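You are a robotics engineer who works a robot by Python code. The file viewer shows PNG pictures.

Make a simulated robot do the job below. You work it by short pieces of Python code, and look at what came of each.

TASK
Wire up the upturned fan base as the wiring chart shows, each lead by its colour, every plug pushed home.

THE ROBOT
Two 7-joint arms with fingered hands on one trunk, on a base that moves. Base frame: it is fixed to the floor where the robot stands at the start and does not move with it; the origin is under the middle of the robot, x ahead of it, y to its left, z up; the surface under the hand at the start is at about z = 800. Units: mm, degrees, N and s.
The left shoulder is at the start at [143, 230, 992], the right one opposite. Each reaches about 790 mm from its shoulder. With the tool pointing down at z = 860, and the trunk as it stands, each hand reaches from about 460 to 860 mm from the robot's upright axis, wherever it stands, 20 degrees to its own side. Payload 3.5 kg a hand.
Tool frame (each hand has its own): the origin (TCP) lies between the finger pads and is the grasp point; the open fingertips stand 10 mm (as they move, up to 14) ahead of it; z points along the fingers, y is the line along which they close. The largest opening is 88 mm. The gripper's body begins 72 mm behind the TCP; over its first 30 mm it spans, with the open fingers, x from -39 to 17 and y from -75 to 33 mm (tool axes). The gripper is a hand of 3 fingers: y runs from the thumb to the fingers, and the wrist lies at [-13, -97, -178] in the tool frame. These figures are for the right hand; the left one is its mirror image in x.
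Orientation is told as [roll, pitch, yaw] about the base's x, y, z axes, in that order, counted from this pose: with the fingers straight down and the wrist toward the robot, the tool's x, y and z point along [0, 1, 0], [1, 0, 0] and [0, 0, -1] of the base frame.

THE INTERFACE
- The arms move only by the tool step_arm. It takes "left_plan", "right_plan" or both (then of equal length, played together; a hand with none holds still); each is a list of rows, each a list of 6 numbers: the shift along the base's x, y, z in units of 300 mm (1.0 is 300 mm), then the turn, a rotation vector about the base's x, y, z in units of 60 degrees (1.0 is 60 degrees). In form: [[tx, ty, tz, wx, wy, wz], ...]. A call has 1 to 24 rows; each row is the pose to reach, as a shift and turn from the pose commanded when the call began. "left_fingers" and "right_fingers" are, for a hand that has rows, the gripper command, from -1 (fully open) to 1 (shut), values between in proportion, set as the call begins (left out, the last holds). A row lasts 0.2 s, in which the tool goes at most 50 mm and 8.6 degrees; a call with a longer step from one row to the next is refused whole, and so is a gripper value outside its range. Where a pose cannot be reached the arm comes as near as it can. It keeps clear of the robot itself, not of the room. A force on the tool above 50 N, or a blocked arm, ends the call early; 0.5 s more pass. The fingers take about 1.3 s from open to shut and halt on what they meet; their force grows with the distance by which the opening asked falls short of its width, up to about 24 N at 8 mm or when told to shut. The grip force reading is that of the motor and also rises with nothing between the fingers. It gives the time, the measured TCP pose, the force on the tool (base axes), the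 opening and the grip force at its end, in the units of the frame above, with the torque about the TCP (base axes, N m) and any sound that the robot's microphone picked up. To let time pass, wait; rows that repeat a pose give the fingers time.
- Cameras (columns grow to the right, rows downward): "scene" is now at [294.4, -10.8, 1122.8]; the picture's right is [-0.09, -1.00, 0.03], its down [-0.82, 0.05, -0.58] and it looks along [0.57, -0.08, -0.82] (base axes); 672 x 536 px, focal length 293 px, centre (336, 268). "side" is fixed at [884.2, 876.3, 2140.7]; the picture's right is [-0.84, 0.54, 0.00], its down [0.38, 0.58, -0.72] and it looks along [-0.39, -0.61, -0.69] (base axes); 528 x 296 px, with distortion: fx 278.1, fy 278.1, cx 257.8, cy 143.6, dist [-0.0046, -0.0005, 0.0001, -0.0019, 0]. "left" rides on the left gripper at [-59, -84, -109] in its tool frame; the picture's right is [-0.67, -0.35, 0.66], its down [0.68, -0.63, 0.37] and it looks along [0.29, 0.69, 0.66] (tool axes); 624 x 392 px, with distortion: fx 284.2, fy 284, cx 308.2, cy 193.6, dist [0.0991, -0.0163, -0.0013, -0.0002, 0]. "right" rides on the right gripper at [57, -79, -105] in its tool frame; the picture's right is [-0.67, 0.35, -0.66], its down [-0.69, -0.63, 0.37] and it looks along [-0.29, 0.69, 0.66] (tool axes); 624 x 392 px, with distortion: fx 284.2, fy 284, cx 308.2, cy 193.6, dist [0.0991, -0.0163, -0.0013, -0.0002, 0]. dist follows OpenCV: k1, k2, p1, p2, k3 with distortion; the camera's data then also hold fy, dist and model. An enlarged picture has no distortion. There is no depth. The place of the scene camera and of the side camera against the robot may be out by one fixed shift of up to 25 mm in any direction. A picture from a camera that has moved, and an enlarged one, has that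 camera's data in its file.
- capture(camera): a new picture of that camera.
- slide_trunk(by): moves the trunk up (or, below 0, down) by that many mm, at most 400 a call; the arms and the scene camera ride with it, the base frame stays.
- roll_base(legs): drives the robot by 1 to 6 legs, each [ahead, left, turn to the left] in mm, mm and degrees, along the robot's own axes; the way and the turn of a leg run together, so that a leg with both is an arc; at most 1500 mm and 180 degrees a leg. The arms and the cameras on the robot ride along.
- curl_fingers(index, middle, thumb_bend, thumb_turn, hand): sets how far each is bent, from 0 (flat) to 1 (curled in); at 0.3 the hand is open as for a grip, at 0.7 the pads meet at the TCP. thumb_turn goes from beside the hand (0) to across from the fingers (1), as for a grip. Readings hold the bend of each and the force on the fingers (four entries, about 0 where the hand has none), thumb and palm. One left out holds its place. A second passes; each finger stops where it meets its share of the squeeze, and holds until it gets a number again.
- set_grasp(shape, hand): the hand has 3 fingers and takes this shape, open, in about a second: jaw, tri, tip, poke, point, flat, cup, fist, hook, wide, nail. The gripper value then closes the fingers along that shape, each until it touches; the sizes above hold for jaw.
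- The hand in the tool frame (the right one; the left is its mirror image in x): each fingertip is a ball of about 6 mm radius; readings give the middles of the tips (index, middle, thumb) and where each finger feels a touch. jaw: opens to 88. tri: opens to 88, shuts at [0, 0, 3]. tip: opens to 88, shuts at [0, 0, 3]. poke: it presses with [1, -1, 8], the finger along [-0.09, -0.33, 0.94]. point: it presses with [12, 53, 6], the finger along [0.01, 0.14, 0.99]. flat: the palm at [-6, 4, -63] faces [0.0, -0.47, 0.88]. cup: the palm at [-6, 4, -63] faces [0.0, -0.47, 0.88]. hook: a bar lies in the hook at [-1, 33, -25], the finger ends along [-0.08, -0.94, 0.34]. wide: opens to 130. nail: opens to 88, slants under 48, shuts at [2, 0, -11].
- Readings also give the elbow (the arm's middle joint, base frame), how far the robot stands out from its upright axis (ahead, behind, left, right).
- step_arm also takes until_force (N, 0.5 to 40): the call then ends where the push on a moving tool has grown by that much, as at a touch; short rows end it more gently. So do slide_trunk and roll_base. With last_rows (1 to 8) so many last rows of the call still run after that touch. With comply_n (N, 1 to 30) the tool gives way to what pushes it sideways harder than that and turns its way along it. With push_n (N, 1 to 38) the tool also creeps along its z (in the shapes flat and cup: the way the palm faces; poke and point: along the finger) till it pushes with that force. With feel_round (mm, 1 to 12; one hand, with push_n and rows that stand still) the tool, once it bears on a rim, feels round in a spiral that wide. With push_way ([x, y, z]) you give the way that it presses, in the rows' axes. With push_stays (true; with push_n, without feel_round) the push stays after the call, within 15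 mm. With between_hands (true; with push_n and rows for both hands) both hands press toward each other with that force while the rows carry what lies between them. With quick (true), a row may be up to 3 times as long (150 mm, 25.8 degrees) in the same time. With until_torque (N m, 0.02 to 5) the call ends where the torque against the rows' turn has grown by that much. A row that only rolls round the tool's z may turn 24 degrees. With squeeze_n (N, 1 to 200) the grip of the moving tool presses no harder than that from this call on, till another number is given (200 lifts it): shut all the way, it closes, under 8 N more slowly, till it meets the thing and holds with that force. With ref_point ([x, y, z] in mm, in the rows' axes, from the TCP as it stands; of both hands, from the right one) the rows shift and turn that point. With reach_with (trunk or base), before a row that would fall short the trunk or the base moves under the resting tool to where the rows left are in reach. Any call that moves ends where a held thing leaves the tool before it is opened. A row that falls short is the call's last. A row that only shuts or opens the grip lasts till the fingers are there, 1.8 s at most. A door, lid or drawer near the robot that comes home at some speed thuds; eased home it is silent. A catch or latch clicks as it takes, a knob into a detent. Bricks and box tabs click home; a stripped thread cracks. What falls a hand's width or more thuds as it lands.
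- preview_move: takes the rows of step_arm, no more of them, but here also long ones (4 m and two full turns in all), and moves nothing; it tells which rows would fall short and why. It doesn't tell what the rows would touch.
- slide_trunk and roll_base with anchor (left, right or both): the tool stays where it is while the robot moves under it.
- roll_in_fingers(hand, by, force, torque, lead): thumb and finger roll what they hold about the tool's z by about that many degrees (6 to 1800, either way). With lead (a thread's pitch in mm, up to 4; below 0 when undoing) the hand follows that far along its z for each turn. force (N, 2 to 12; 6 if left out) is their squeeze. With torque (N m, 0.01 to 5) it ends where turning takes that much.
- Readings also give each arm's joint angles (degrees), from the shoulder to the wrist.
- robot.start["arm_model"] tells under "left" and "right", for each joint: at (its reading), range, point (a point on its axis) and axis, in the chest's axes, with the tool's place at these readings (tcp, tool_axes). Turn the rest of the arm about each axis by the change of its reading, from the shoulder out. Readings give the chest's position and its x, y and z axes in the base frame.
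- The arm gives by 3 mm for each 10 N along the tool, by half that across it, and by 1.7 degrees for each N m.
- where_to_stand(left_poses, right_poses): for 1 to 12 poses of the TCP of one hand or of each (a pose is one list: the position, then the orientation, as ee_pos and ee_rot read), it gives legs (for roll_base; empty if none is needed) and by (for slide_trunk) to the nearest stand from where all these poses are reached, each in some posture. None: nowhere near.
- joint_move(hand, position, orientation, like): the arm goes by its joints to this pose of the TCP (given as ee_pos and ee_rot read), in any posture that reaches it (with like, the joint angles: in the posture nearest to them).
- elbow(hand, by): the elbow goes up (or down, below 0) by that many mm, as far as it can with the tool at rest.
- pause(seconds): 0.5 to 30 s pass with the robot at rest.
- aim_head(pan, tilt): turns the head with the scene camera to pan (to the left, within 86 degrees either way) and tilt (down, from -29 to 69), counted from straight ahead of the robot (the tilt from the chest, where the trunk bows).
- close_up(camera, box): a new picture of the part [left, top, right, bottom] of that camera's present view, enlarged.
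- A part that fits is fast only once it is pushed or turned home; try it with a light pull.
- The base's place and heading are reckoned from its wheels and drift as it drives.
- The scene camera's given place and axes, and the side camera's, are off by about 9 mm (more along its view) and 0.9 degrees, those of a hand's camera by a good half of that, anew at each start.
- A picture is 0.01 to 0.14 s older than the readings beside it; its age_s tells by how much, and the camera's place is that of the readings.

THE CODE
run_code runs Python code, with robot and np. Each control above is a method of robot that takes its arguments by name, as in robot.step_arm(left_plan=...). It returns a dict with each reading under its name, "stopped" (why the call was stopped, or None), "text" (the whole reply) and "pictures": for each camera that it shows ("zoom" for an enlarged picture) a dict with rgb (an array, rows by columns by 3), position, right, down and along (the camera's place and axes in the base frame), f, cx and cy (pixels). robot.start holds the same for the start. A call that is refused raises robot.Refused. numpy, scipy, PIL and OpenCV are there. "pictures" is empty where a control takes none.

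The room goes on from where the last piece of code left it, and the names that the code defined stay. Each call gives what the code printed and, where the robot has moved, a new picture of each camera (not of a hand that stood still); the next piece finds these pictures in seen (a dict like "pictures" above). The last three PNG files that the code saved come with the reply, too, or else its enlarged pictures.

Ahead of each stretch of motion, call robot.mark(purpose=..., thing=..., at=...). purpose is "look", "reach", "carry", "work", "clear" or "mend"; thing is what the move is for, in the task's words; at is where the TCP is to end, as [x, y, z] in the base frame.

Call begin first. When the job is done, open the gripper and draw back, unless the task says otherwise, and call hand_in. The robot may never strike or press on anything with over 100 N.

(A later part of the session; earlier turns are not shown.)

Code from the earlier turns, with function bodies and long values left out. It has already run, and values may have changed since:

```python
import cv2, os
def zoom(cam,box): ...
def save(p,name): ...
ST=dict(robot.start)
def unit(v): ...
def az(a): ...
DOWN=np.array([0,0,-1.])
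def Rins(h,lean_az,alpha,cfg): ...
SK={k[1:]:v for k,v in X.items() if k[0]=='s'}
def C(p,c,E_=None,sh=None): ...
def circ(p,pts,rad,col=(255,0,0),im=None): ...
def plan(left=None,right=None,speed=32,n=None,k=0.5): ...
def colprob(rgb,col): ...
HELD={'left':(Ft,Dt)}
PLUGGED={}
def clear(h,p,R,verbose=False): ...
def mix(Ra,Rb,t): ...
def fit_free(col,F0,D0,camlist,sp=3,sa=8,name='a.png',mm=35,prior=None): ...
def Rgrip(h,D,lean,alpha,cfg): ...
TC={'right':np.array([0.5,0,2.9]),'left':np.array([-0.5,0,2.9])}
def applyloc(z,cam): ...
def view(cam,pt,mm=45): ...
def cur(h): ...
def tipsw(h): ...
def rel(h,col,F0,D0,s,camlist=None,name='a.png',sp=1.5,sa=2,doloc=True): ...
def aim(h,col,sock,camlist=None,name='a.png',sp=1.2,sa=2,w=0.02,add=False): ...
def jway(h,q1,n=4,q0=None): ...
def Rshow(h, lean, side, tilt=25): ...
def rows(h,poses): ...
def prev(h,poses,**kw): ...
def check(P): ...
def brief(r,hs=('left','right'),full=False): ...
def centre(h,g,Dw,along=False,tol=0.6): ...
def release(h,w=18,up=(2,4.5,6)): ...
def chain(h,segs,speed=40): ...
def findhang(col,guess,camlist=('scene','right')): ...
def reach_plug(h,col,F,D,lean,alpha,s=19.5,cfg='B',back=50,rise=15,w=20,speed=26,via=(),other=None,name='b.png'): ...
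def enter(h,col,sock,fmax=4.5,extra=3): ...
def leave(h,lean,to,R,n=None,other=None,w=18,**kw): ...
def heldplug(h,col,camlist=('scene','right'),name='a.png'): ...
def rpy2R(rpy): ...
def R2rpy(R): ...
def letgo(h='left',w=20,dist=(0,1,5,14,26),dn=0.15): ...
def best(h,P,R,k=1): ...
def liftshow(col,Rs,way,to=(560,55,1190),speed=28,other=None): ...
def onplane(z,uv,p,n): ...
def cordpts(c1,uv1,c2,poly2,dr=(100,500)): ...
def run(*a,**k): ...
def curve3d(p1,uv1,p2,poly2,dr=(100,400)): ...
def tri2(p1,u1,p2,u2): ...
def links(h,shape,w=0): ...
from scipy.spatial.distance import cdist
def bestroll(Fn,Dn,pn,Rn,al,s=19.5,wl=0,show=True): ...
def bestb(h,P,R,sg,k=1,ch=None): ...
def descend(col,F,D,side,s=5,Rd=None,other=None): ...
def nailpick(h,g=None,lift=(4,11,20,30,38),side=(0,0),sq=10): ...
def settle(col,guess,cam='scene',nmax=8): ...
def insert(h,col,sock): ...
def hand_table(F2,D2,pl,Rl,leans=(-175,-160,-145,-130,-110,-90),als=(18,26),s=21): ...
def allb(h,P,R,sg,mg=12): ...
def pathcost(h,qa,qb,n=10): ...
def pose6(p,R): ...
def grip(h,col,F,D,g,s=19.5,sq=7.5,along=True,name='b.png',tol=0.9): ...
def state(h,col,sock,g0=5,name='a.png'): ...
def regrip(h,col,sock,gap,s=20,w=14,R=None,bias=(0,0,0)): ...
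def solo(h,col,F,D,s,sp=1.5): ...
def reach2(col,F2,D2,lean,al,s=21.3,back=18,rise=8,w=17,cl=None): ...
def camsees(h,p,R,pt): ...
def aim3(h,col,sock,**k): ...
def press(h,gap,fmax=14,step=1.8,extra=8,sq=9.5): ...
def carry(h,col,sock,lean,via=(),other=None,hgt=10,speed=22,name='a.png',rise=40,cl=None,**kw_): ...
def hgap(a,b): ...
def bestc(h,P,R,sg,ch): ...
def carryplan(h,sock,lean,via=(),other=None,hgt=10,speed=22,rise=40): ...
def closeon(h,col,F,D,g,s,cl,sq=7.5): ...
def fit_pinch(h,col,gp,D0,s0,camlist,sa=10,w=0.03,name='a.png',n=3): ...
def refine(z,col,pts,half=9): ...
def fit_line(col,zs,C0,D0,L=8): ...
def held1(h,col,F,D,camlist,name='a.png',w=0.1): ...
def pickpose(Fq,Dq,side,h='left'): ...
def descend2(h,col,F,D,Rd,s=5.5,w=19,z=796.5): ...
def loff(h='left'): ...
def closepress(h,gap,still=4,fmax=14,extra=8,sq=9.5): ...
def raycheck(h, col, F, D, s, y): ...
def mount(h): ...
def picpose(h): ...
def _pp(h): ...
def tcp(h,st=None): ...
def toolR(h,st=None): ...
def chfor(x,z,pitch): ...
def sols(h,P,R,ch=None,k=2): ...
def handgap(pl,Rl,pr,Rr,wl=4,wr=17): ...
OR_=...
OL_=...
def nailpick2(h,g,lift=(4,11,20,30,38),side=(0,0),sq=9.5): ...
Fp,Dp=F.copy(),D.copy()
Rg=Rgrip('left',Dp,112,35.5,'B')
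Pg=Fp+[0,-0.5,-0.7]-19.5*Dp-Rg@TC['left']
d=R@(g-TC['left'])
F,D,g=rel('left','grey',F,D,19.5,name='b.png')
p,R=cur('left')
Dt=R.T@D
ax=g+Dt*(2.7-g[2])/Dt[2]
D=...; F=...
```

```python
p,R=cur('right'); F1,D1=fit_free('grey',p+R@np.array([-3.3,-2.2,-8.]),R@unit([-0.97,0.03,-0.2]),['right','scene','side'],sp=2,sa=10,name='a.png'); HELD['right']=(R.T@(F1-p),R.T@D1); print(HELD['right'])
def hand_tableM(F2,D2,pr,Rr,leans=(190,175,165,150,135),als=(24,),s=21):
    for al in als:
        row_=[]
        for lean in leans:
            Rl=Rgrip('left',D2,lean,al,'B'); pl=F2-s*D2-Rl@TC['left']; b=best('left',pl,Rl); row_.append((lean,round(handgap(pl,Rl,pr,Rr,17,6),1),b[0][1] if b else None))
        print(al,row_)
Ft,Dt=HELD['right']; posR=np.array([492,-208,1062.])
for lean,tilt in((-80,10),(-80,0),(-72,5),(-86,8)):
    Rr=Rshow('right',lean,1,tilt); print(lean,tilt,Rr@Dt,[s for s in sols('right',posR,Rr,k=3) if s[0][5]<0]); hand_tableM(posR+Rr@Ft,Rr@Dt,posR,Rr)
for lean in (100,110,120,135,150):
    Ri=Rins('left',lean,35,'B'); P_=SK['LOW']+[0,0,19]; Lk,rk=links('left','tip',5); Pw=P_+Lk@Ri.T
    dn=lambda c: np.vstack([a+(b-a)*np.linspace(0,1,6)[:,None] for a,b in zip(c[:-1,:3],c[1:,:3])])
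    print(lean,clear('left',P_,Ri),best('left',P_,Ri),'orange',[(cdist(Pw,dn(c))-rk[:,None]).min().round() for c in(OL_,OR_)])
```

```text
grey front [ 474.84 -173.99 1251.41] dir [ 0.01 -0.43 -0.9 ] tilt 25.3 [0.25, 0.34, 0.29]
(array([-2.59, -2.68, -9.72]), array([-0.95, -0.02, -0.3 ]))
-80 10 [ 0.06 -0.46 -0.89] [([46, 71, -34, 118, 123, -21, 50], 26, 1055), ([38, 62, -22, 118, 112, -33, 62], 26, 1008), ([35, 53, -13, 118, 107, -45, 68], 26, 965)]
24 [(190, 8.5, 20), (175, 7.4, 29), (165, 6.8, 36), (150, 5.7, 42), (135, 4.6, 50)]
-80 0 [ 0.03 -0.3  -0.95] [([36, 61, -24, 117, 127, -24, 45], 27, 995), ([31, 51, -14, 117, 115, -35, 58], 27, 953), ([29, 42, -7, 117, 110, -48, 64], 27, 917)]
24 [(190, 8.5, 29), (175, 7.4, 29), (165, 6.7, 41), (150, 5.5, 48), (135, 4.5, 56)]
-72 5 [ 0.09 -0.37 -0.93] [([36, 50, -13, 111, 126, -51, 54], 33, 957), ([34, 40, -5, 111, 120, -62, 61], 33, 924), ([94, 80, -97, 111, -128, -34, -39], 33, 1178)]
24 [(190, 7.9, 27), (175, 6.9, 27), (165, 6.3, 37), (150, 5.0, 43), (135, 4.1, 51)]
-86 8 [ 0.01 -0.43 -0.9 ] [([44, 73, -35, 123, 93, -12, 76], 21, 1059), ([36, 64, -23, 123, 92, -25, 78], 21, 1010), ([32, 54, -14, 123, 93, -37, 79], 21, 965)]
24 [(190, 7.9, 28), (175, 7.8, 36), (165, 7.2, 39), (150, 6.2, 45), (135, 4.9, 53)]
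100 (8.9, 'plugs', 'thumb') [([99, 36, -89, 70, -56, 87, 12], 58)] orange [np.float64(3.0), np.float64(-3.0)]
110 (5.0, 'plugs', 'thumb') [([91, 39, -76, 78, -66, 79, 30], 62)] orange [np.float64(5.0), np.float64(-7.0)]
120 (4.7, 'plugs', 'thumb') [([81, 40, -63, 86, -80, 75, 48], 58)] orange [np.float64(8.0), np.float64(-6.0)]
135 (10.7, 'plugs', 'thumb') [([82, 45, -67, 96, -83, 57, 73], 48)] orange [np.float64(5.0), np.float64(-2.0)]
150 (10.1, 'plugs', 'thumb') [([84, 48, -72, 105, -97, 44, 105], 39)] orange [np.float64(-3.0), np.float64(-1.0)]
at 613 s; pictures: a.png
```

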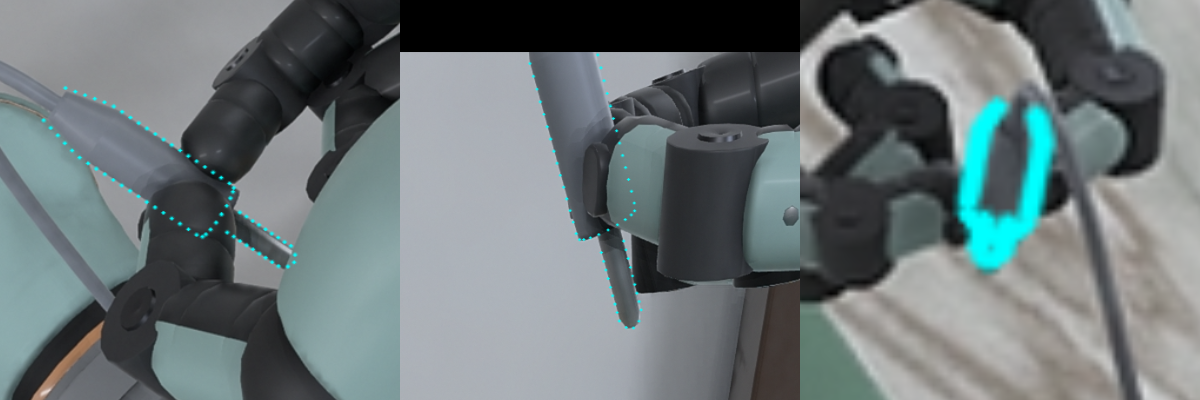

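```python
pr0,Rr0=cur('right'); Rr=Rshow('right',-80,1,-3); posR=np.array([492,-206,1060.])
oth={'right':[(np.array([484,-195,1170.]),mix(Rr0,Rr,0.4)),(np.array([490,-208,1105.]),mix(Rr0,Rr,0.8)),(posR,Rr)]}
viaL=[(486,-143,1025)]
P_=carryplan('left','LOW',101,via=viaL,other=oth,rise=45,speed=17)
```

```text
[ 478. -130. 1049.] [ 477. -166. 1247.] gap 110 span 218
[ 479. -132. 1046.] [ 478. -170. 1235.] gap 109 span 211
[ 480. -134. 1041.] [ 480. -176. 1220.] gap 109 span 201
[ 482. -137. 1035.] [ 481. -183. 1202.] gap 109 span 189
[ 485. -141. 1029.] [ 483. -191. 1181.] gap 105 span 177
[ 487. -145. 1015.] [ 485. -197. 1159.] gap 102 span 170
[ 489. -148.  999.] [ 487. -202. 1136.] gap 100 span 164
[ 490. -149.  984.] [ 489. -206. 1115.] gap 99 span 159
[ 490. -150.  971.] [ 490. -207. 1095.] gap 97 span 154
[ 490. -150.  959.] [ 491. -207. 1078.] gap 95 span 149
[ 490. -150.  951.] [ 492. -206. 1066.] gap 93 span 146
[ 490. -150.  947.] [ 492. -206. 1060.] gap 92 span 144
{'left': (29.1, 'plugs', 'thumb'), 'right': (101.0, 'plugs', 'ring')} every row is in reach
at 613 s; pictures: scene, side
```

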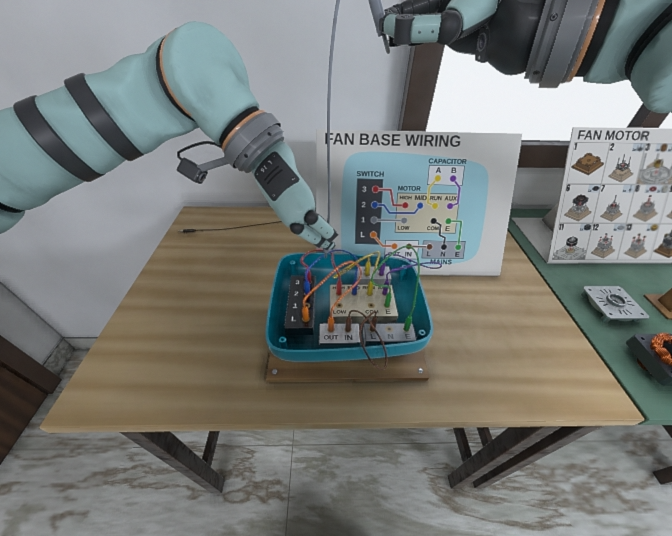

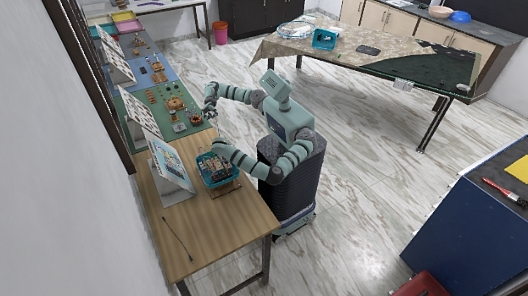

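```python
oth['right'][-1]=(np.array([496,-212,1063.]),Rr)
T,D=carry('left','grey','LOW',101,via=viaL,other=oth,rise=45,speed=17,cl=['left','scene']); print(loff('left'),loff('right'))
```

```text
hand gap 98.50146473475738
t=616.4 L: pos [490.1, -150.3, 945.5] F [0.3, -0.5, -0.6] T [0.02, 0.02, -0.01] w 3.4 gf 3.1 tips [-0.6, 7.0, 4.2] [-0.1, -9.8, 2.3] ff [3.8, 0.0, 3.7, 0.1] q [88, 33, -64, 70, -78, 100, 22]
 R: pos [496.8, -213.5, 1062.1] F [0.7, 1.0, -0.4] T [0.0, 0.0, -0.02] w 2.9 gf 9.7 tips [3.5, 6.6, -11.4] [1.9, -10.7, -12.6] ff [7.0, 0.1, 7.5, 0.0] q [35, 54, -17, 116, 118, -31, 57]
  >> left_touch: [[-0.5, 3.9, 3.4], -, [-1.2, -4.9, 2.1]] | right_touch: [[1.6, 1.7, -7.7], -, [1.2, -5.8, -7.0]]
 loc left 2 sockets: shift [-1.06  0.07  0.53] turn [-0.01  0.02 -0.02]
 loc scene 2 sockets: shift [-0.06  0.06 -0.19] turn [ 0.02  0.07 -0.  ]
tip - socket [0.23 2.04 9.93] dir [ 0.05  0.12 -0.99] tilt 7.6 q [0.32, 0.25] in hand [-12.26  -1.69  19.3 ] [-0.66 -0.14  0.74]
[-0.5  0.9 -0.5] [-1.3  0.   4.6]
at 616 s; pictures: scene, right, left, side, a.png
```

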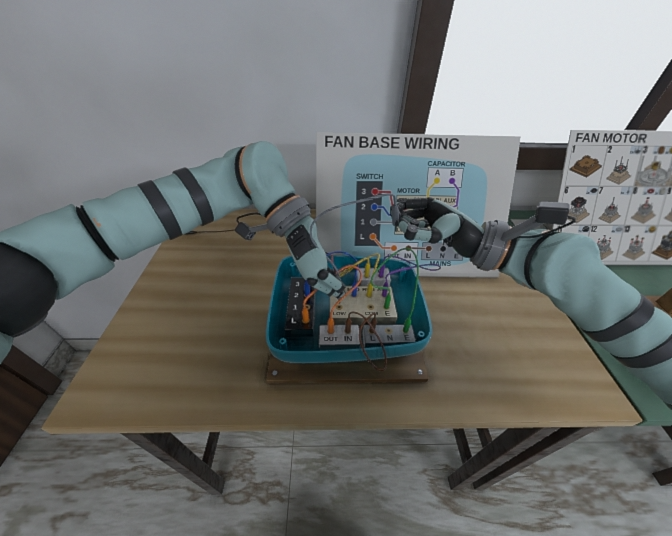

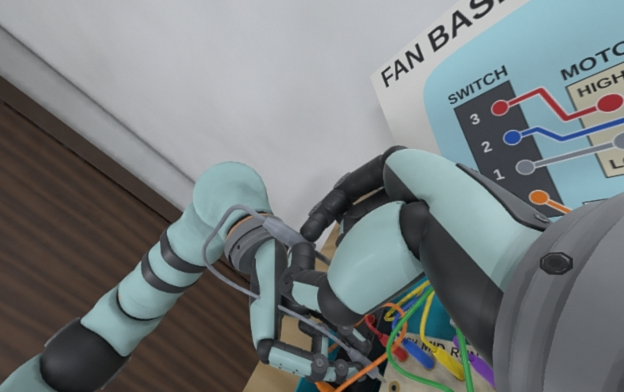

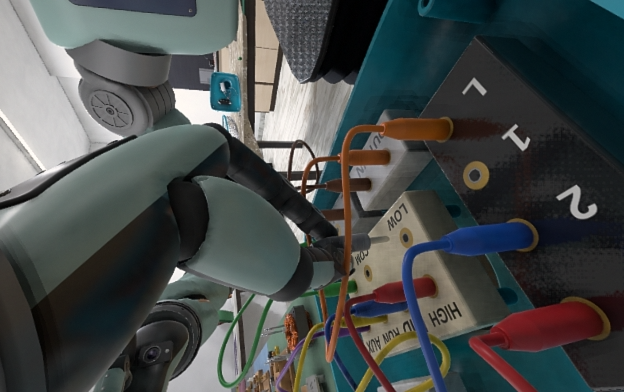

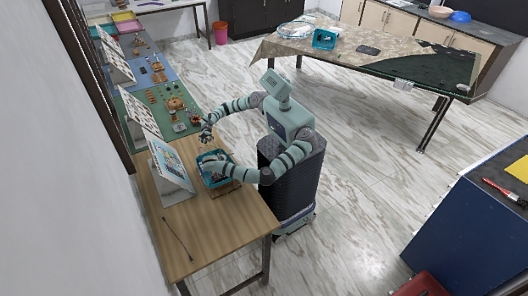

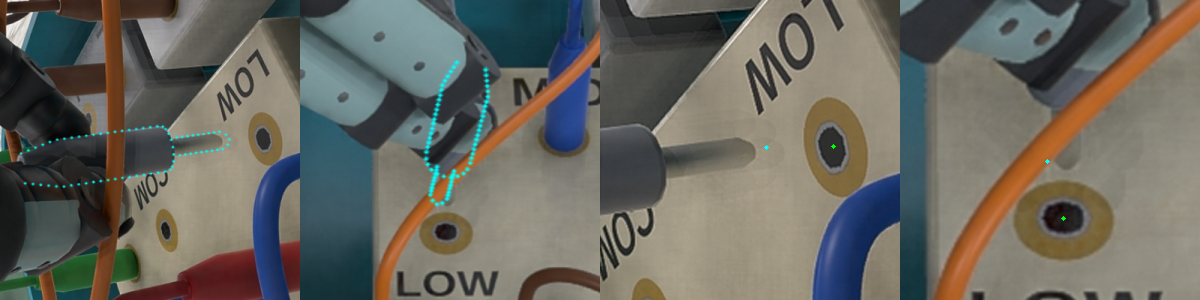

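```python
_view0=view if '_view0' not in globals() else _view0
IGN=[]
def view(cam,pt,mm=45):
    z=_view0(cam,pt,mm)
    if z is None or not IGN: return z
    m=np.zeros(z['rgb'].shape[:2],np.uint8)
    for c in IGN: m|=(colprob(z['rgb'],c)>0.5).astype(np.uint8)
    k=max(3,int(0.7*z['f']/np.linalg.norm(pt-z['position']))*2+1); m=cv2.dilate(cv2.morphologyEx(m,cv2.MORPH_OPEN,np.ones((3,3),np.uint8)),np.ones((k,k),np.uint8))
    z=dict(z); z['rgb']=cv2.inpaint(np.ascontiguousarray(z['rgb']),m,3,cv2.INPAINT_TELEA); return z
IGN=['orange']
p,R=cur('left'); HELD['left']=(R.T@(SK['LOW']+[0,0,24.5]-p),R.T@DOWN)
T,D=aim('left','grey','LOW',camlist=['left','scene'],sp=1.2,sa=3)
zs=[_view0(c,SK['LOW']+[0,0,12],14) for c in('left','scene')]
save(np.hstack([cv2.resize(circ(z,[T,T-14*D],0.3,(0,255,255)),(int(z['rgb'].shape[1]*450/z['rgb'].shape[0]),450)) for z in zs]),'b.png')
```

```text
loc left 2 sockets: shift [-1.06  0.07  0.53] turn [-0.01  0.02 -0.02]
 loc scene 2 sockets: shift [-0.06  0.06 -0.19] turn [ 0.02  0.07 -0.  ]
tip - socket [-0.66  0.16 10.37] dir [-0.02 -0.01 -1.  ] tilt 1.4 q [0.39, 0.14] in hand [-11.94  -1.69  18.85] [-0.57 -0.05  0.82]
at 616 s; pictures: a.png, b.png
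```

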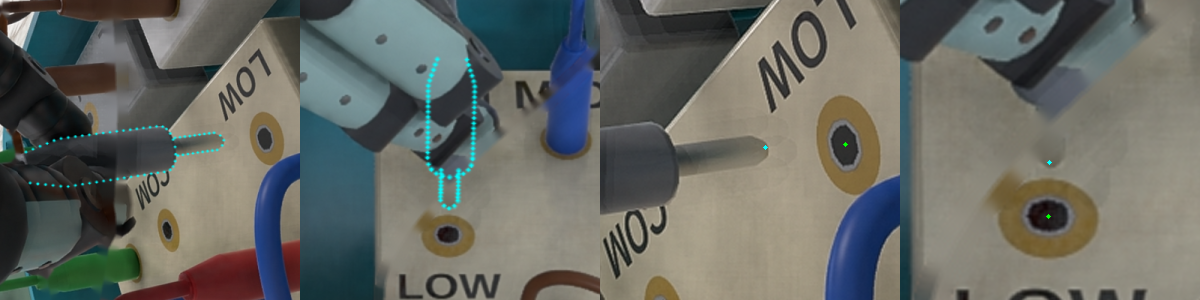

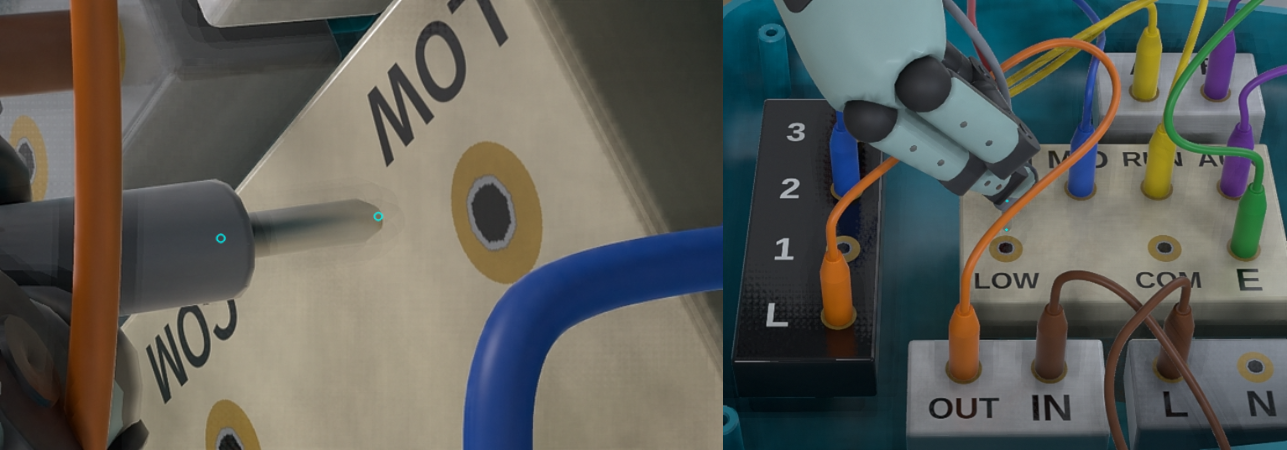

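```python
STC=['scene']
def perp(h):
    of=loff(h); Dt=HELD[h][1]; n=np.array([Dt[2],0,-Dt[0]])*(1 if h=='right' else -1); return float(of@n)
r=enter('left','grey','LOW',fmax=4); Fs,Ds,g,s_=state('left','grey','LOW'); gap=(Fs-SK['LOW'])[2]; print('perp',perp('left'),loff('right'))
```

```text
t=619.2 L: pos [489.3, -151.5, 926.9] F [-0.4, 0.2, 1.8] T [0.0, 0.01, 0.0] w 0.0 gf 7.6 tips [-2.1, 6.3, 4.1] [1.1, -9.3, 2.8] ff [8.5, 0.1, 8.0, 0.0] q [86, 33, -65, 71, -79, 98, 21]
  >> left_touch: [[-1.7, 4.6, 4.2], -, [0.0, -4.9, 1.8]] | right_touch: [[1.3, 1.9, -8.4], -, [1.7, -6.1, -7.4]] | stopped in row 11 (left hand): the force on the tool changed by as much as was asked; the commanded pose now l
LOW gap 5.0 side [-0.41 -0.8 ] tilt 12.3 | axis in pinch [2.85 2.86] s 22.6 [0.21, 0.15]
perp 0.5560673482347884 [-1.2 -0.   4.1]
at 619 s; pictures: scene, left, side, a.png
```

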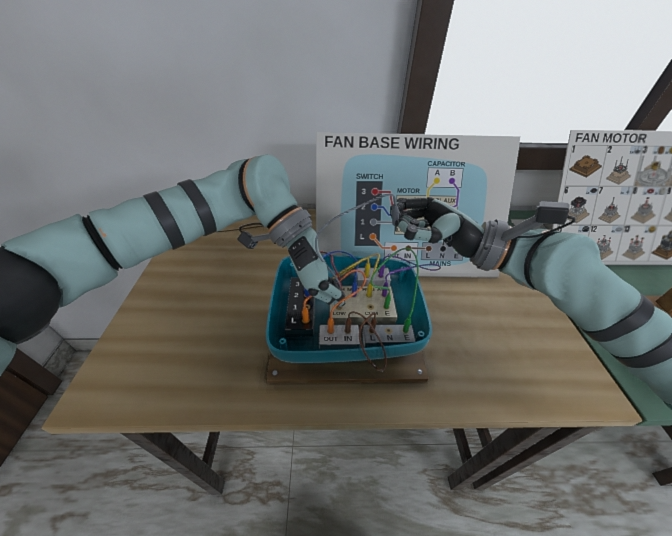

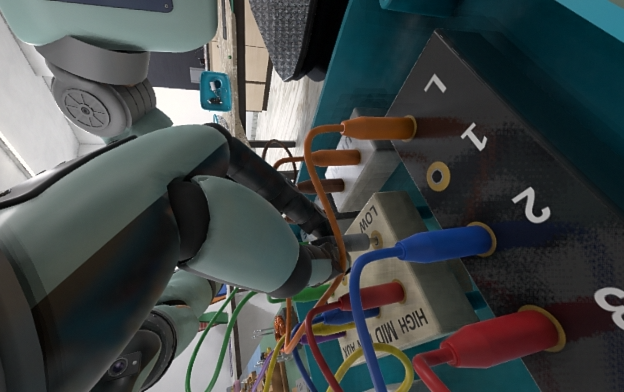

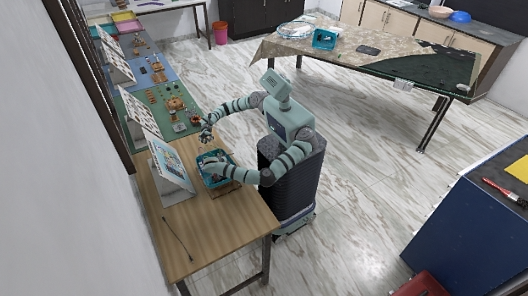

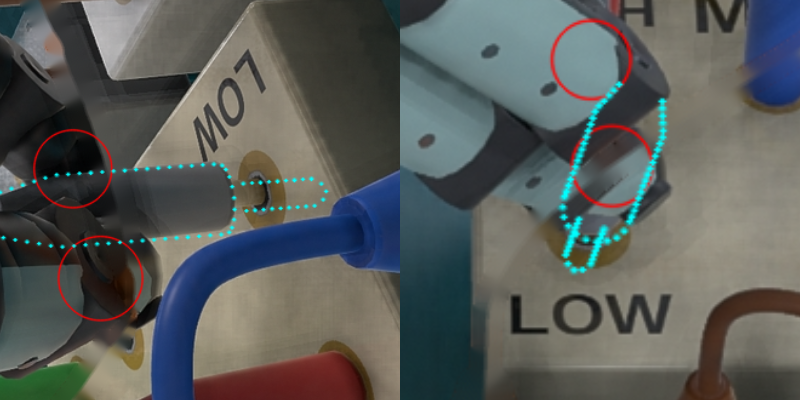

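```python
r=press('left',6.0,extra=7); Fs,Ds,g,s_=state('left','grey','LOW',1); print(loff('right'))
if 'snap' in r['text']: PLUGGED['LOW']='grey'
IGN=[]; save(view('left',SK['LOW']+[0,0,8],20)['rgb'],'b.png')
```

```text
t=621.1 L: pos [488.7, -150.2, 917.7] F [-1.3, 0.3, 10.4] T [0.05, 0.07, 0.03] w 0.0 gf 10.1 tips [-5.0, 6.1, 4.4] [4.6, -7.4, 2.0] ff [11.8, 0.0, 11.0, 0.1] q [86, 32, -65, 71, -80, 98, 21]
  >> left_touch: [[-3.9, 2.8, 4.7], -, [3.4, -4.6, 0.6]] | right_touch: [[2.9, 1.5, -8.0], -, [1.5, -5.9, -7.2]] | heard: snap
LOW gap -0.8 side [-0.   -0.29] tilt 6.0 | axis in pinch [-1.51 -3.63] s 15.2 [0.35, 0.15]
[-0.5 -0.2  4.4]
at 621 s; pictures: scene, left, side, a.png, b.png
```

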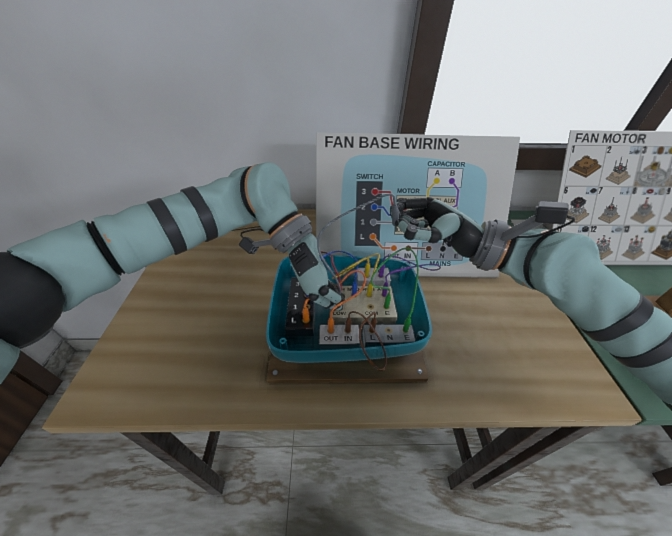

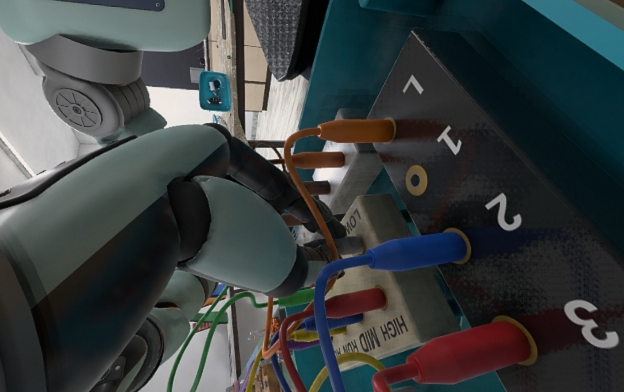

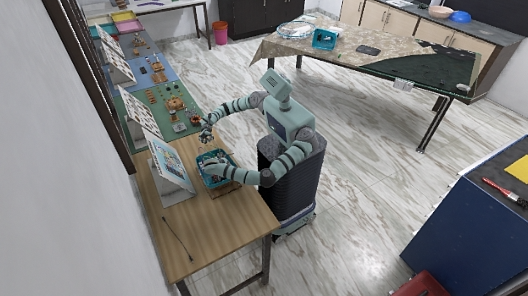

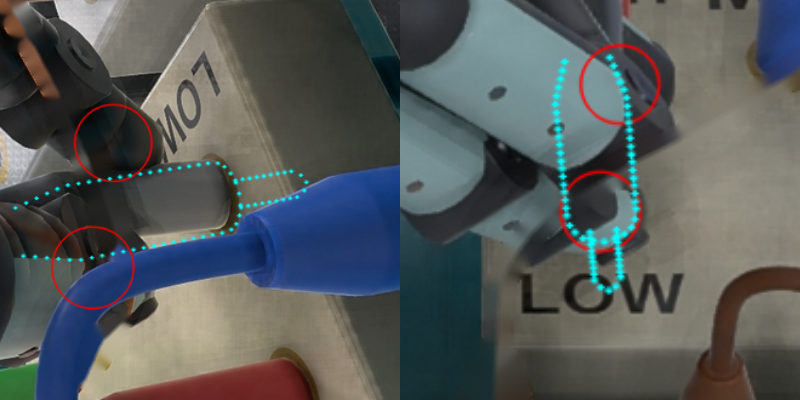

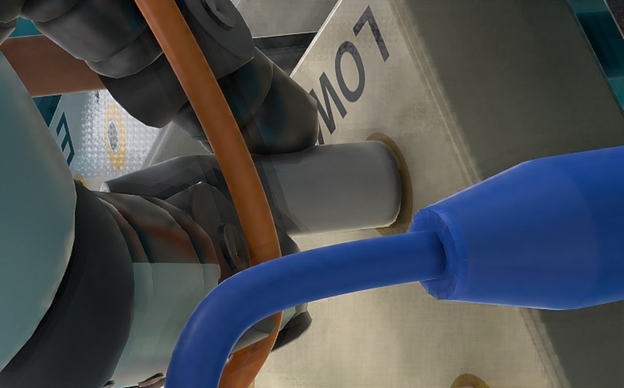

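```python
F2,D2=heldplug('right','grey',('scene','right','side'),name='a.png')
pr_,Rr_=cur('right'); hand_tableM(F2,D2,pr_,Rr_,leans=(185,175,165,150,135),als=(24,32))
z1=applyloc(C(zoom('scene',[270,175,440,311]),'scene'),'scene'); z2=applyloc(C(zoom('right',[160,170,430,392]),'right'),'right')
save(z1['rgb'],'b.png'); save(z2['rgb'],'c.png')
```

```text
grey front [ 496.03 -220.79 1059.69] dir [ 0.05 -0.22 -0.98] tilt 12.8 [0.42, 0.28, 0.37]
in right [-2.85 -1.54 -8.09] [-0.96  0.01 -0.27]
24 [(185, 7.5, 18), (175, 6.6, 28), (165, 5.9, 44), (150, 4.7, 51), (135, 3.7, 60)]
32 [(185, 7.6, 29), (175, 6.7, 23), (165, 6.0, 38), (150, 4.8, 45), (135, 3.8, 53)]
at 621 s; pictures: a.png, b.png, c.png
```

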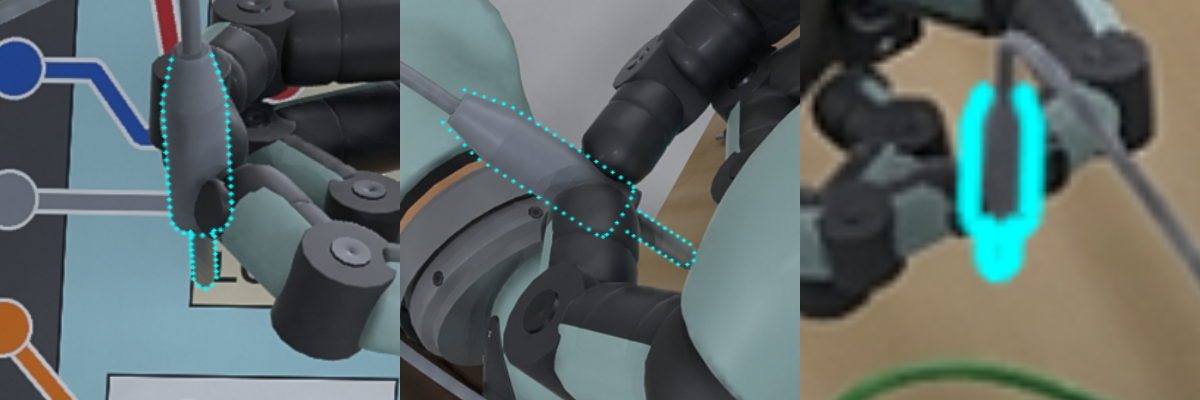

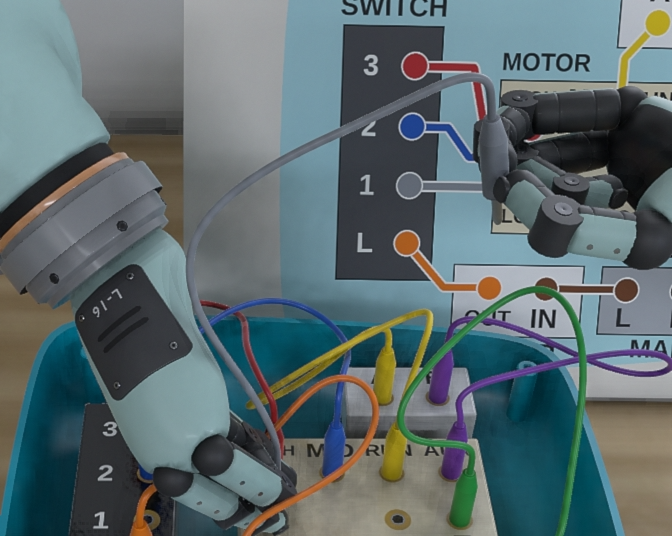

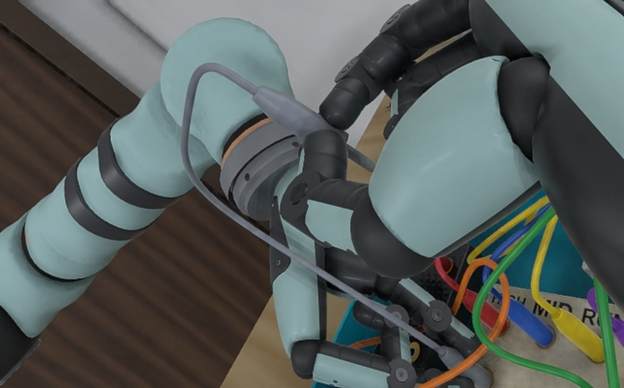

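```python
cg=curve3d(z1,[(492,95),(470,77),(420,95),(340,132),(260,175),(208,220),(192,270),(205,325),(240,380),(270,430)],z2,[(255,95),(225,72),(205,67),(192,85),(185,130),(188,165),(215,200),(280,247),(350,290),(420,335),(445,355)],dr=(300,480)); print(cg.round(0))
Rg=Rgrip('left',D2,166,27,'B'); Pg=F2-21.0*D2-Rg@TC['left']; p0,Ra=cur('left')
Wl=[(p0-Ra[:,2]*42+[0,0,6],Ra),(np.array([458,-112,1010.]),mix(Ra,Rg,0.35)),(np.array([448,-150,1070.]),mix(Ra,Rg,0.8)),(np.array([458,-196,1094.]),Rg),(Pg+az(166)*24-D2*10,Rg)]
P_=plan(left=Wl,speed=24,k=0.8); Lk,rk=links('left','tip',18); cgd=dn(cg)
for w in P_['left']: print(np.round(w[0]),'hand %.0f'%handgap(*w,pr_,Rr_,18,6),'cord %.0f'%(cdist(w[0]+Lk@w[1].T,cgd)-rk[:,None]).min(),clear('left',*w))
print(check(P_),best('left',Pg,Rg)); save(z1['rgb'],'a.png')
```

```text
[[ 486. -210. 1103.    0.]
 [ 495. -205. 1104.    4.]
 [ 492. -190. 1099.    0.]
 [ 489. -166. 1089.    0.]
 [ 487. -141. 1076.    0.]
 [ 488. -125. 1059.    0.]
 [ 488. -119. 1038.    1.]
 [ 488. -123. 1014.    0.]
 [ 488. -136.  986.    1.]
 [ 488. -147.  959.    0.]]
[ 488. -146.  925.] hand 112 cord 5 (8.1, 'plugs', 'thumb')
[ 487. -138.  938.] hand 113 cord 7 (18.0, 'plugs', 'thumb')
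[ 485. -128.  955.] hand 117 cord 10 (35.1, 'plugs', 'thumb')
[ 479. -123.  970.] hand 114 cord 11 (51.6, 'plugs', 'thumb')
[ 472. -119.  983.] hand 110 cord 14 (66.4, 'plugs', 'thumb')
[ 465. -116.  996.] hand 108 cord 16 (80.4, 'plugs', 'thumb')
[ 459. -116. 1011.] hand 103 cord 16 (92.3, 'plugs', 'thumb')
[ 456. -121. 1025.] hand 94 cord 16 (104.1, 'plugs', 'thumb')
[ 453. -130. 1038.] hand 82 cord 17 (116.0, 'plugs', 'thumb')
[ 451. -138. 1052.] hand 71 cord 20 (128.5, 'plugs', 'thumb')
[ 449. -147. 1064.] hand 63 cord 23 (141.0, 'plugs', 'thumb')
[ 450. -160. 1075.] hand 50 cord 24 (152.2, 'plugs', 'thumb')
[ 454. -177. 1084.] hand 35 cord 23 (159.3, 'plugs', 'thumb')
[ 457. -191. 1091.] hand 27 cord 23 (166.4, 'plugs', 'thumb')
[ 464. -202. 1093.] hand 20 cord 17 (168.3, 'plugs', 'thumb')
[ 470. -208. 1093.] hand 15 cord 13 (167.7, 'plugs', 'thumb')
every row is in reach [([87, 35, -46, 102, -120, 67, 132], 40)]
at 621 s; pictures: scene, side, a.png
```

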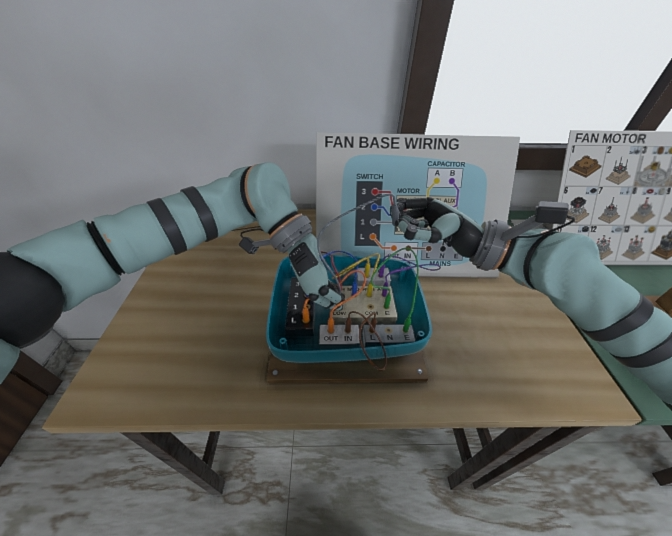

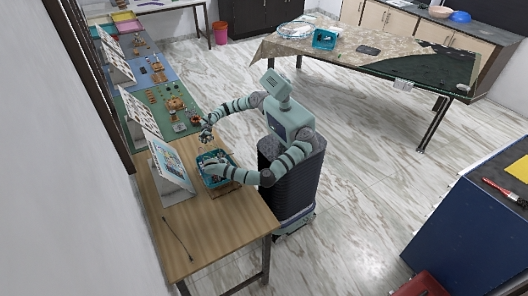

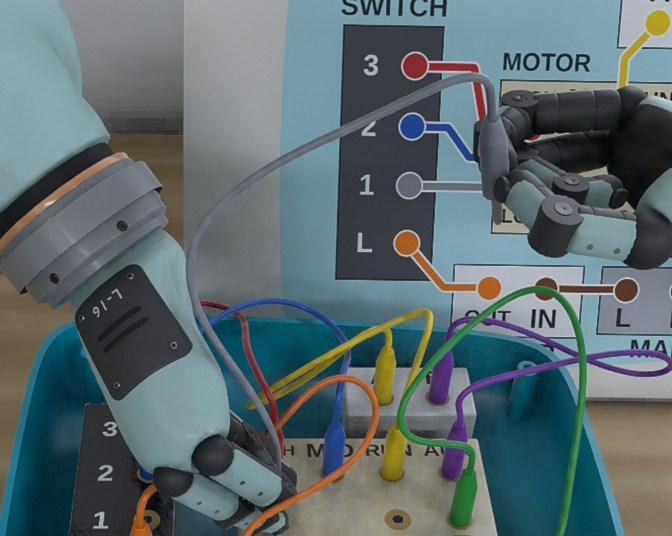

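```python
Rg=Rgrip('left',D2,166,31,'B'); Pg=F2-21.0*D2-Rg@TC['left']
robot.mark(purpose='clear',thing='grey lead in LOW',at=[float(v) for v in p0+[0,0,6]])
release('left',17); HELD.pop('left',None); p0,Ra=cur('left')
Wl=[(p0-Ra[:,2]*40+[0,0,4],Ra),(np.array([458,-112,1010.]),mix(Ra,Rg,0.35)),(np.array([448,-150,1070.]),mix(Ra,Rg,0.8)),(np.array([458,-196,1094.]),Rg),(Pg+az(166)*24-D2*9,Rg)]
robot.mark(purpose='reach',thing='grey lead',at=[float(v) for v in Pg])
r=run(plan(left=Wl,speed=26,k=0.8)); print(loff('right'))
F2,D2=heldplug('right','grey',('scene','left','right'),name='a.png')
pr_,Rr_=cur('right'); hand_tableM(F2,D2,pr_,Rr_,leans=(175,166,155),als=(31,))
```

```text
t=625.7 L: pos [471.1, -207.5, 1090.8] F [0.3, 0.1, 0.3] T [-0.02, -0.01, 0.0] w 19.4 gf 0.0 tips [-0.4, 13.6, 2.3] [-0.1, -14.9, 1.5] ff [0.1, 0.0, 0.0, 0.0] q [97, 44, -57, 111, -118, 56, 148]
  >> right_touch: [[1.5, 2.1, -7.7], -, [0.7, -6.2, -7.0]]
[-1.6  0.   4.6]
grey front [ 496.88 -220.24 1058.23] dir [ 0.08 -0.16 -0.98] tilt 10.2 [0.17, 0.23, 0.35]
in right [-4.31 -0.87 -7.62] [-0.97  0.05 -0.22]
31 [(175, 5.0, 25), (166, 4.2, 38), (155, 3.3, 43)]
at 626 s; pictures: scene, left, side, a.png
```

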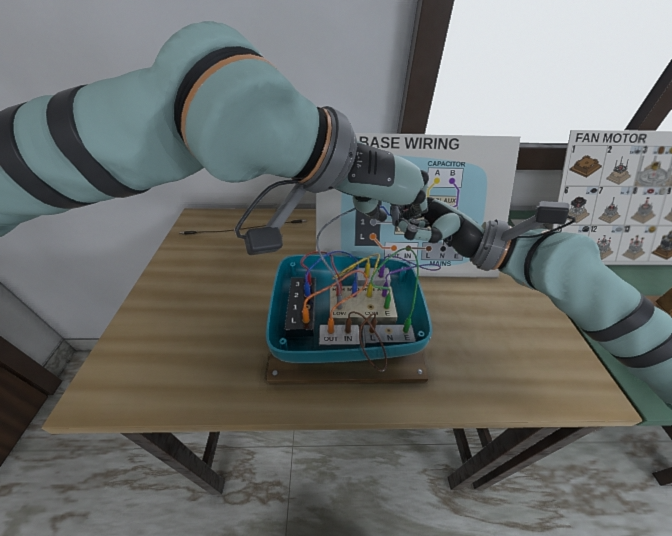

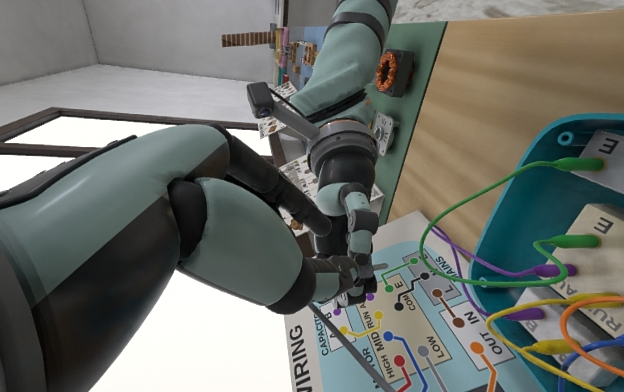

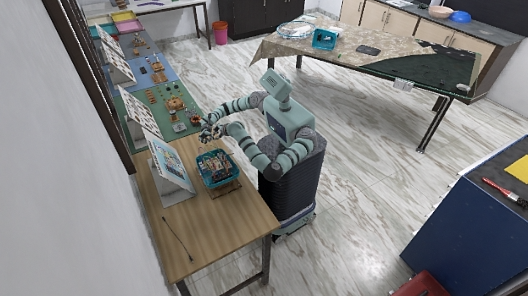

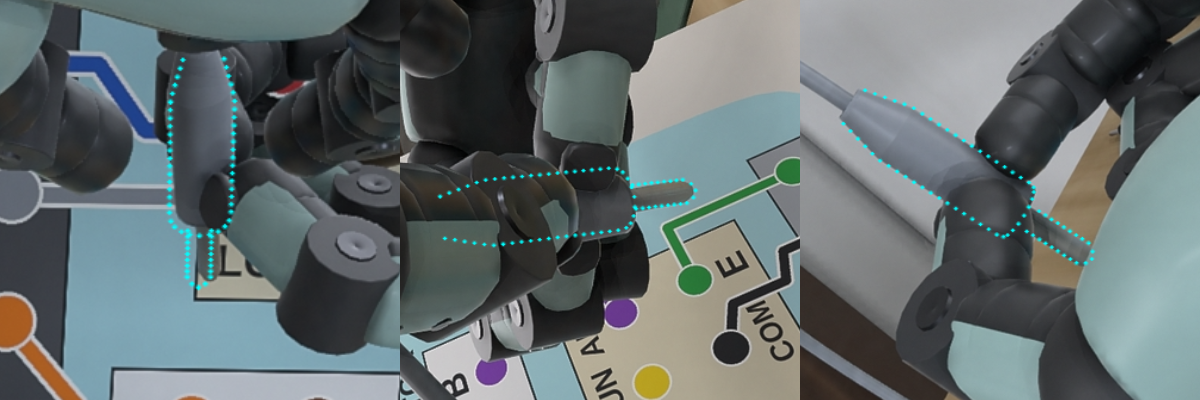

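```python
F2=np.array([496.4,-220.8,1059.1]); D2=unit([0.06,-0.2,-0.98])
Rg=Rgrip('left',D2,168,31,'B'); Pg=F2-21.2*D2-Rg@TC['left']
P_=plan(left=[(Pg+az(168)*9-D2*4,Rg),(Pg,Rg)],speed=10,k=0.9); gp=min(handgap(*w,pr_,Rr_,17,6) for w in P_['left']); print('gap',gp); assert gp>3.5
r=run(P_); print(loff('right'))
for cl in (['left','scene'],['left','scene','right']):
    F3,D3,g=rel('left','grey',F2,D2,21,camlist=cl,name='b.png',sp=1.5,sa=3); p,R=cur('left'); Dt=R.T@D3; ax=g+Dt*(3.0-g[2])/Dt[2]; print('axis',ax,21-(3.0-g[2])/Dt[2])
```

```text
gap 5.655355688603785
t=626.8 L: pos [494.6, -217.9, 1082.0] F [-0.2, -0.4, -0.2] T [-0.01, -0.01, -0.02] w 19.4 gf 0.0 tips [-0.4, 13.6, 2.3] [-0.1, -14.9, 1.5] ff [0.0, 0.1, 0.0, 0.0] q [97, 41, -59, 107, -120, 56, 148]
  >> right_touch: [[2.0, 1.6, -7.7], -, [1.2, -5.7, -6.5]]
[-1.1  0.   4.9]
 loc left no sockets
 loc scene 2 sockets: shift [-0.06  0.07 -0.19] turn [ 0.03  0.07 -0.  ]
grip point in tool [ 0.61 -2.04  5.04] dir [-0.53  0.01  0.85] q [0.46, 0.39] world front [ 498.6  -221.8  1057.98] dir [ 0.04 -0.21 -0.98]
axis [ 1.89 -2.07  3.  ] 23.40928556314534
 loc left no sockets
 loc right no sockets
grip point in tool [ 1.03 -2.36  4.05] dir [-0.58 -0.02  0.82] q [0.41, 0.18, 0.22] world front [ 497.48 -220.45 1058.79] dir [-0.01 -0.17 -0.99]
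axis [ 1.77 -2.33  3.  ] 22.27959610021933
at 627 s; pictures: scene, left, side, b.png
```

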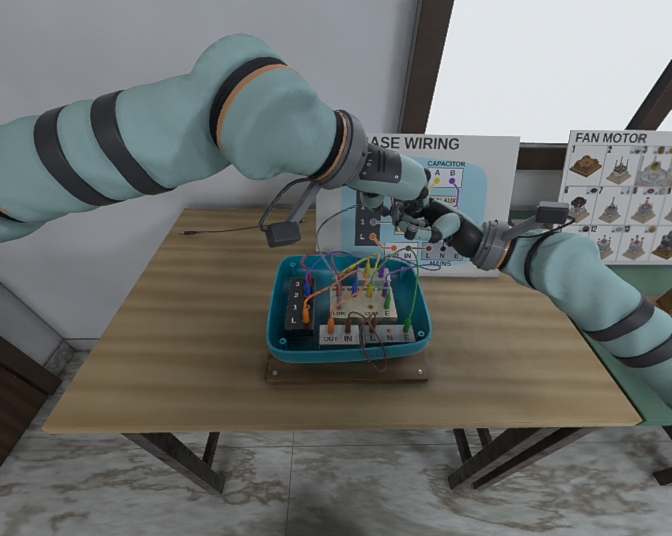

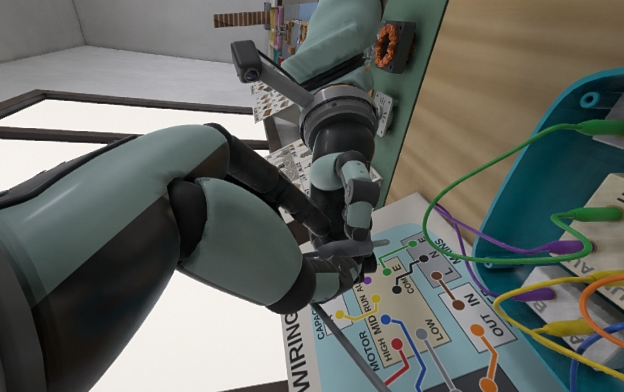

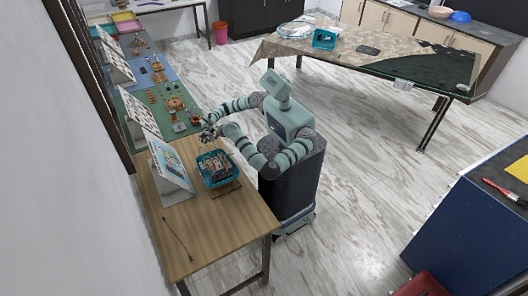

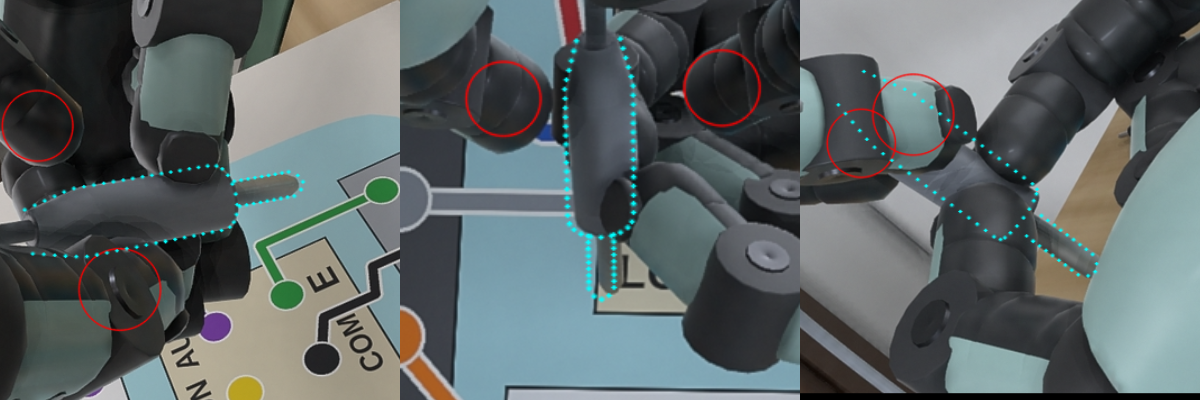

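```python
p,R=cur('left'); d=R@np.array([1.5,-1.3,1.5]); r=run({'left':[(p+d,R)]*2},quiet=True)
F3,D3,g=rel('left','grey',F3,D2,21,camlist=['left','scene'],name='b.png',sp=1.5,sa=2); p,R=cur('left'); Dt=R.T@D3; ax=g+Dt*(3.0-g[2])/Dt[2]; print('axis',ax,21-(3.0-g[2])/Dt[2],loff('right'))
if abs(ax[0]+0.75)<1.0 and abs(ax[1]+0.8)<1.5:
    n=np.array([Dt[2],0,-Dt[0]]); 
    r=run({'left':[(p+R@n*(ax[0]+0.75)*Dt[2],R)]*5},lf=1,squeeze_n=7.5); print('L off',loff('left'),ST.get('right_touch'))
    F3,D3=held1('left','grey',F3,D3,['left','scene'],w=0.03)
```

```text
loc left no sockets
 loc scene 2 sockets: shift [-0.06  0.08 -0.18] turn [ 0.03  0.06 -0.  ]
grip point in tool [-0.35 -0.19  5.77] dir [-0.53  0.02  0.85] q [0.47, 0.38] world front [ 500.3  -222.31 1057.19] dir [ 0.04 -0.21 -0.98]
axis [ 1.38 -0.25  3.  ] 24.268618801370717 [-1.8  0.2  4.1]
at 627 s; pictures: scene, side, b.png
```

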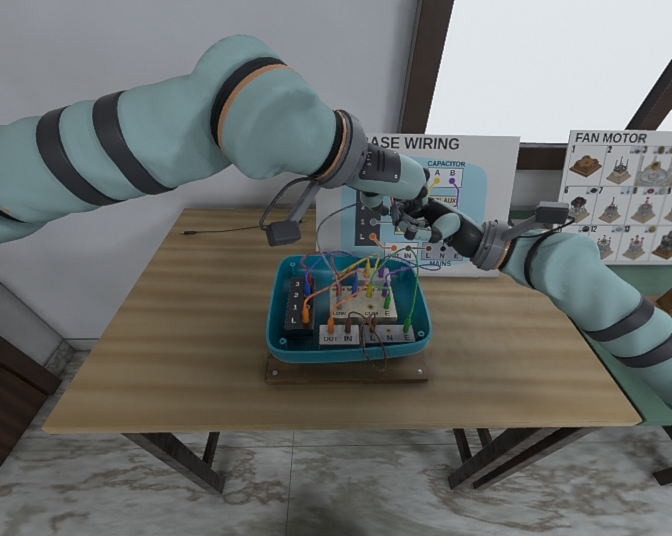

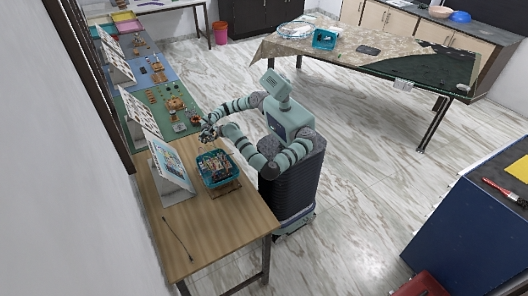

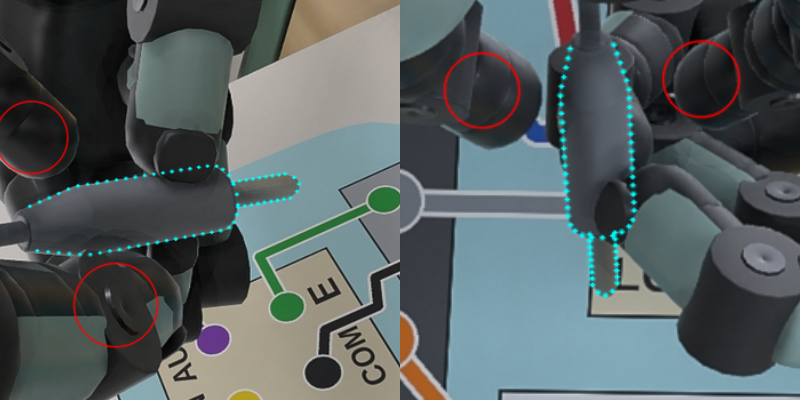

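```python
p,R=cur('left'); r=run({'left':[(p+R@np.array([-0.3,-0.6,0.3]),R)]*5},lf=1,squeeze_n=7.5); print('L off',loff('left'),ST.get('right_touch'),ST['right_grip_width'])
F3,D3=held1('left','grey',F3,D3,['left'],w=0.3); print('perp',perp('left'))
```

```text
t=629.4 L: pos [496.0, -217.7, 1081.7] F [0.5, 0.0, 0.5] T [0.0, -0.01, 0.01] w 5.4 gf 7.4 tips [-0.7, 6.6, 3.7] [0.1, -8.8, 3.0] ff [6.4, 0.0, 6.8, 0.0] q [97, 41, -59, 106, -120, 55, 147]
  >> left_mean force: [0.6, -0.09, 0.24] | left_touch: [[-1.4, 4.3, 3.2], -, [-0.5, -4.4, 1.8]] | right_touch: [[1.8, 1.6, -7.8], -, [2.4, -6.6, -7.2]]
L off [-0.6  1.1 -0.8] [[1.8, 1.6, -7.8], None, [2.4, -6.6, -7.2]] 2.9
tips mid [-0.3  -1.1   3.35] axis there [-1.73 -0.99  3.35] s 20.2 dir [-0.52  0.    0.86] [0.44] touch [[-1.4, 4.3, 3.2], None, [-0.5, -4.4, 1.8]]
perp 0.9276378531535232
at 629 s; pictures: scene, left, side, a.png
```

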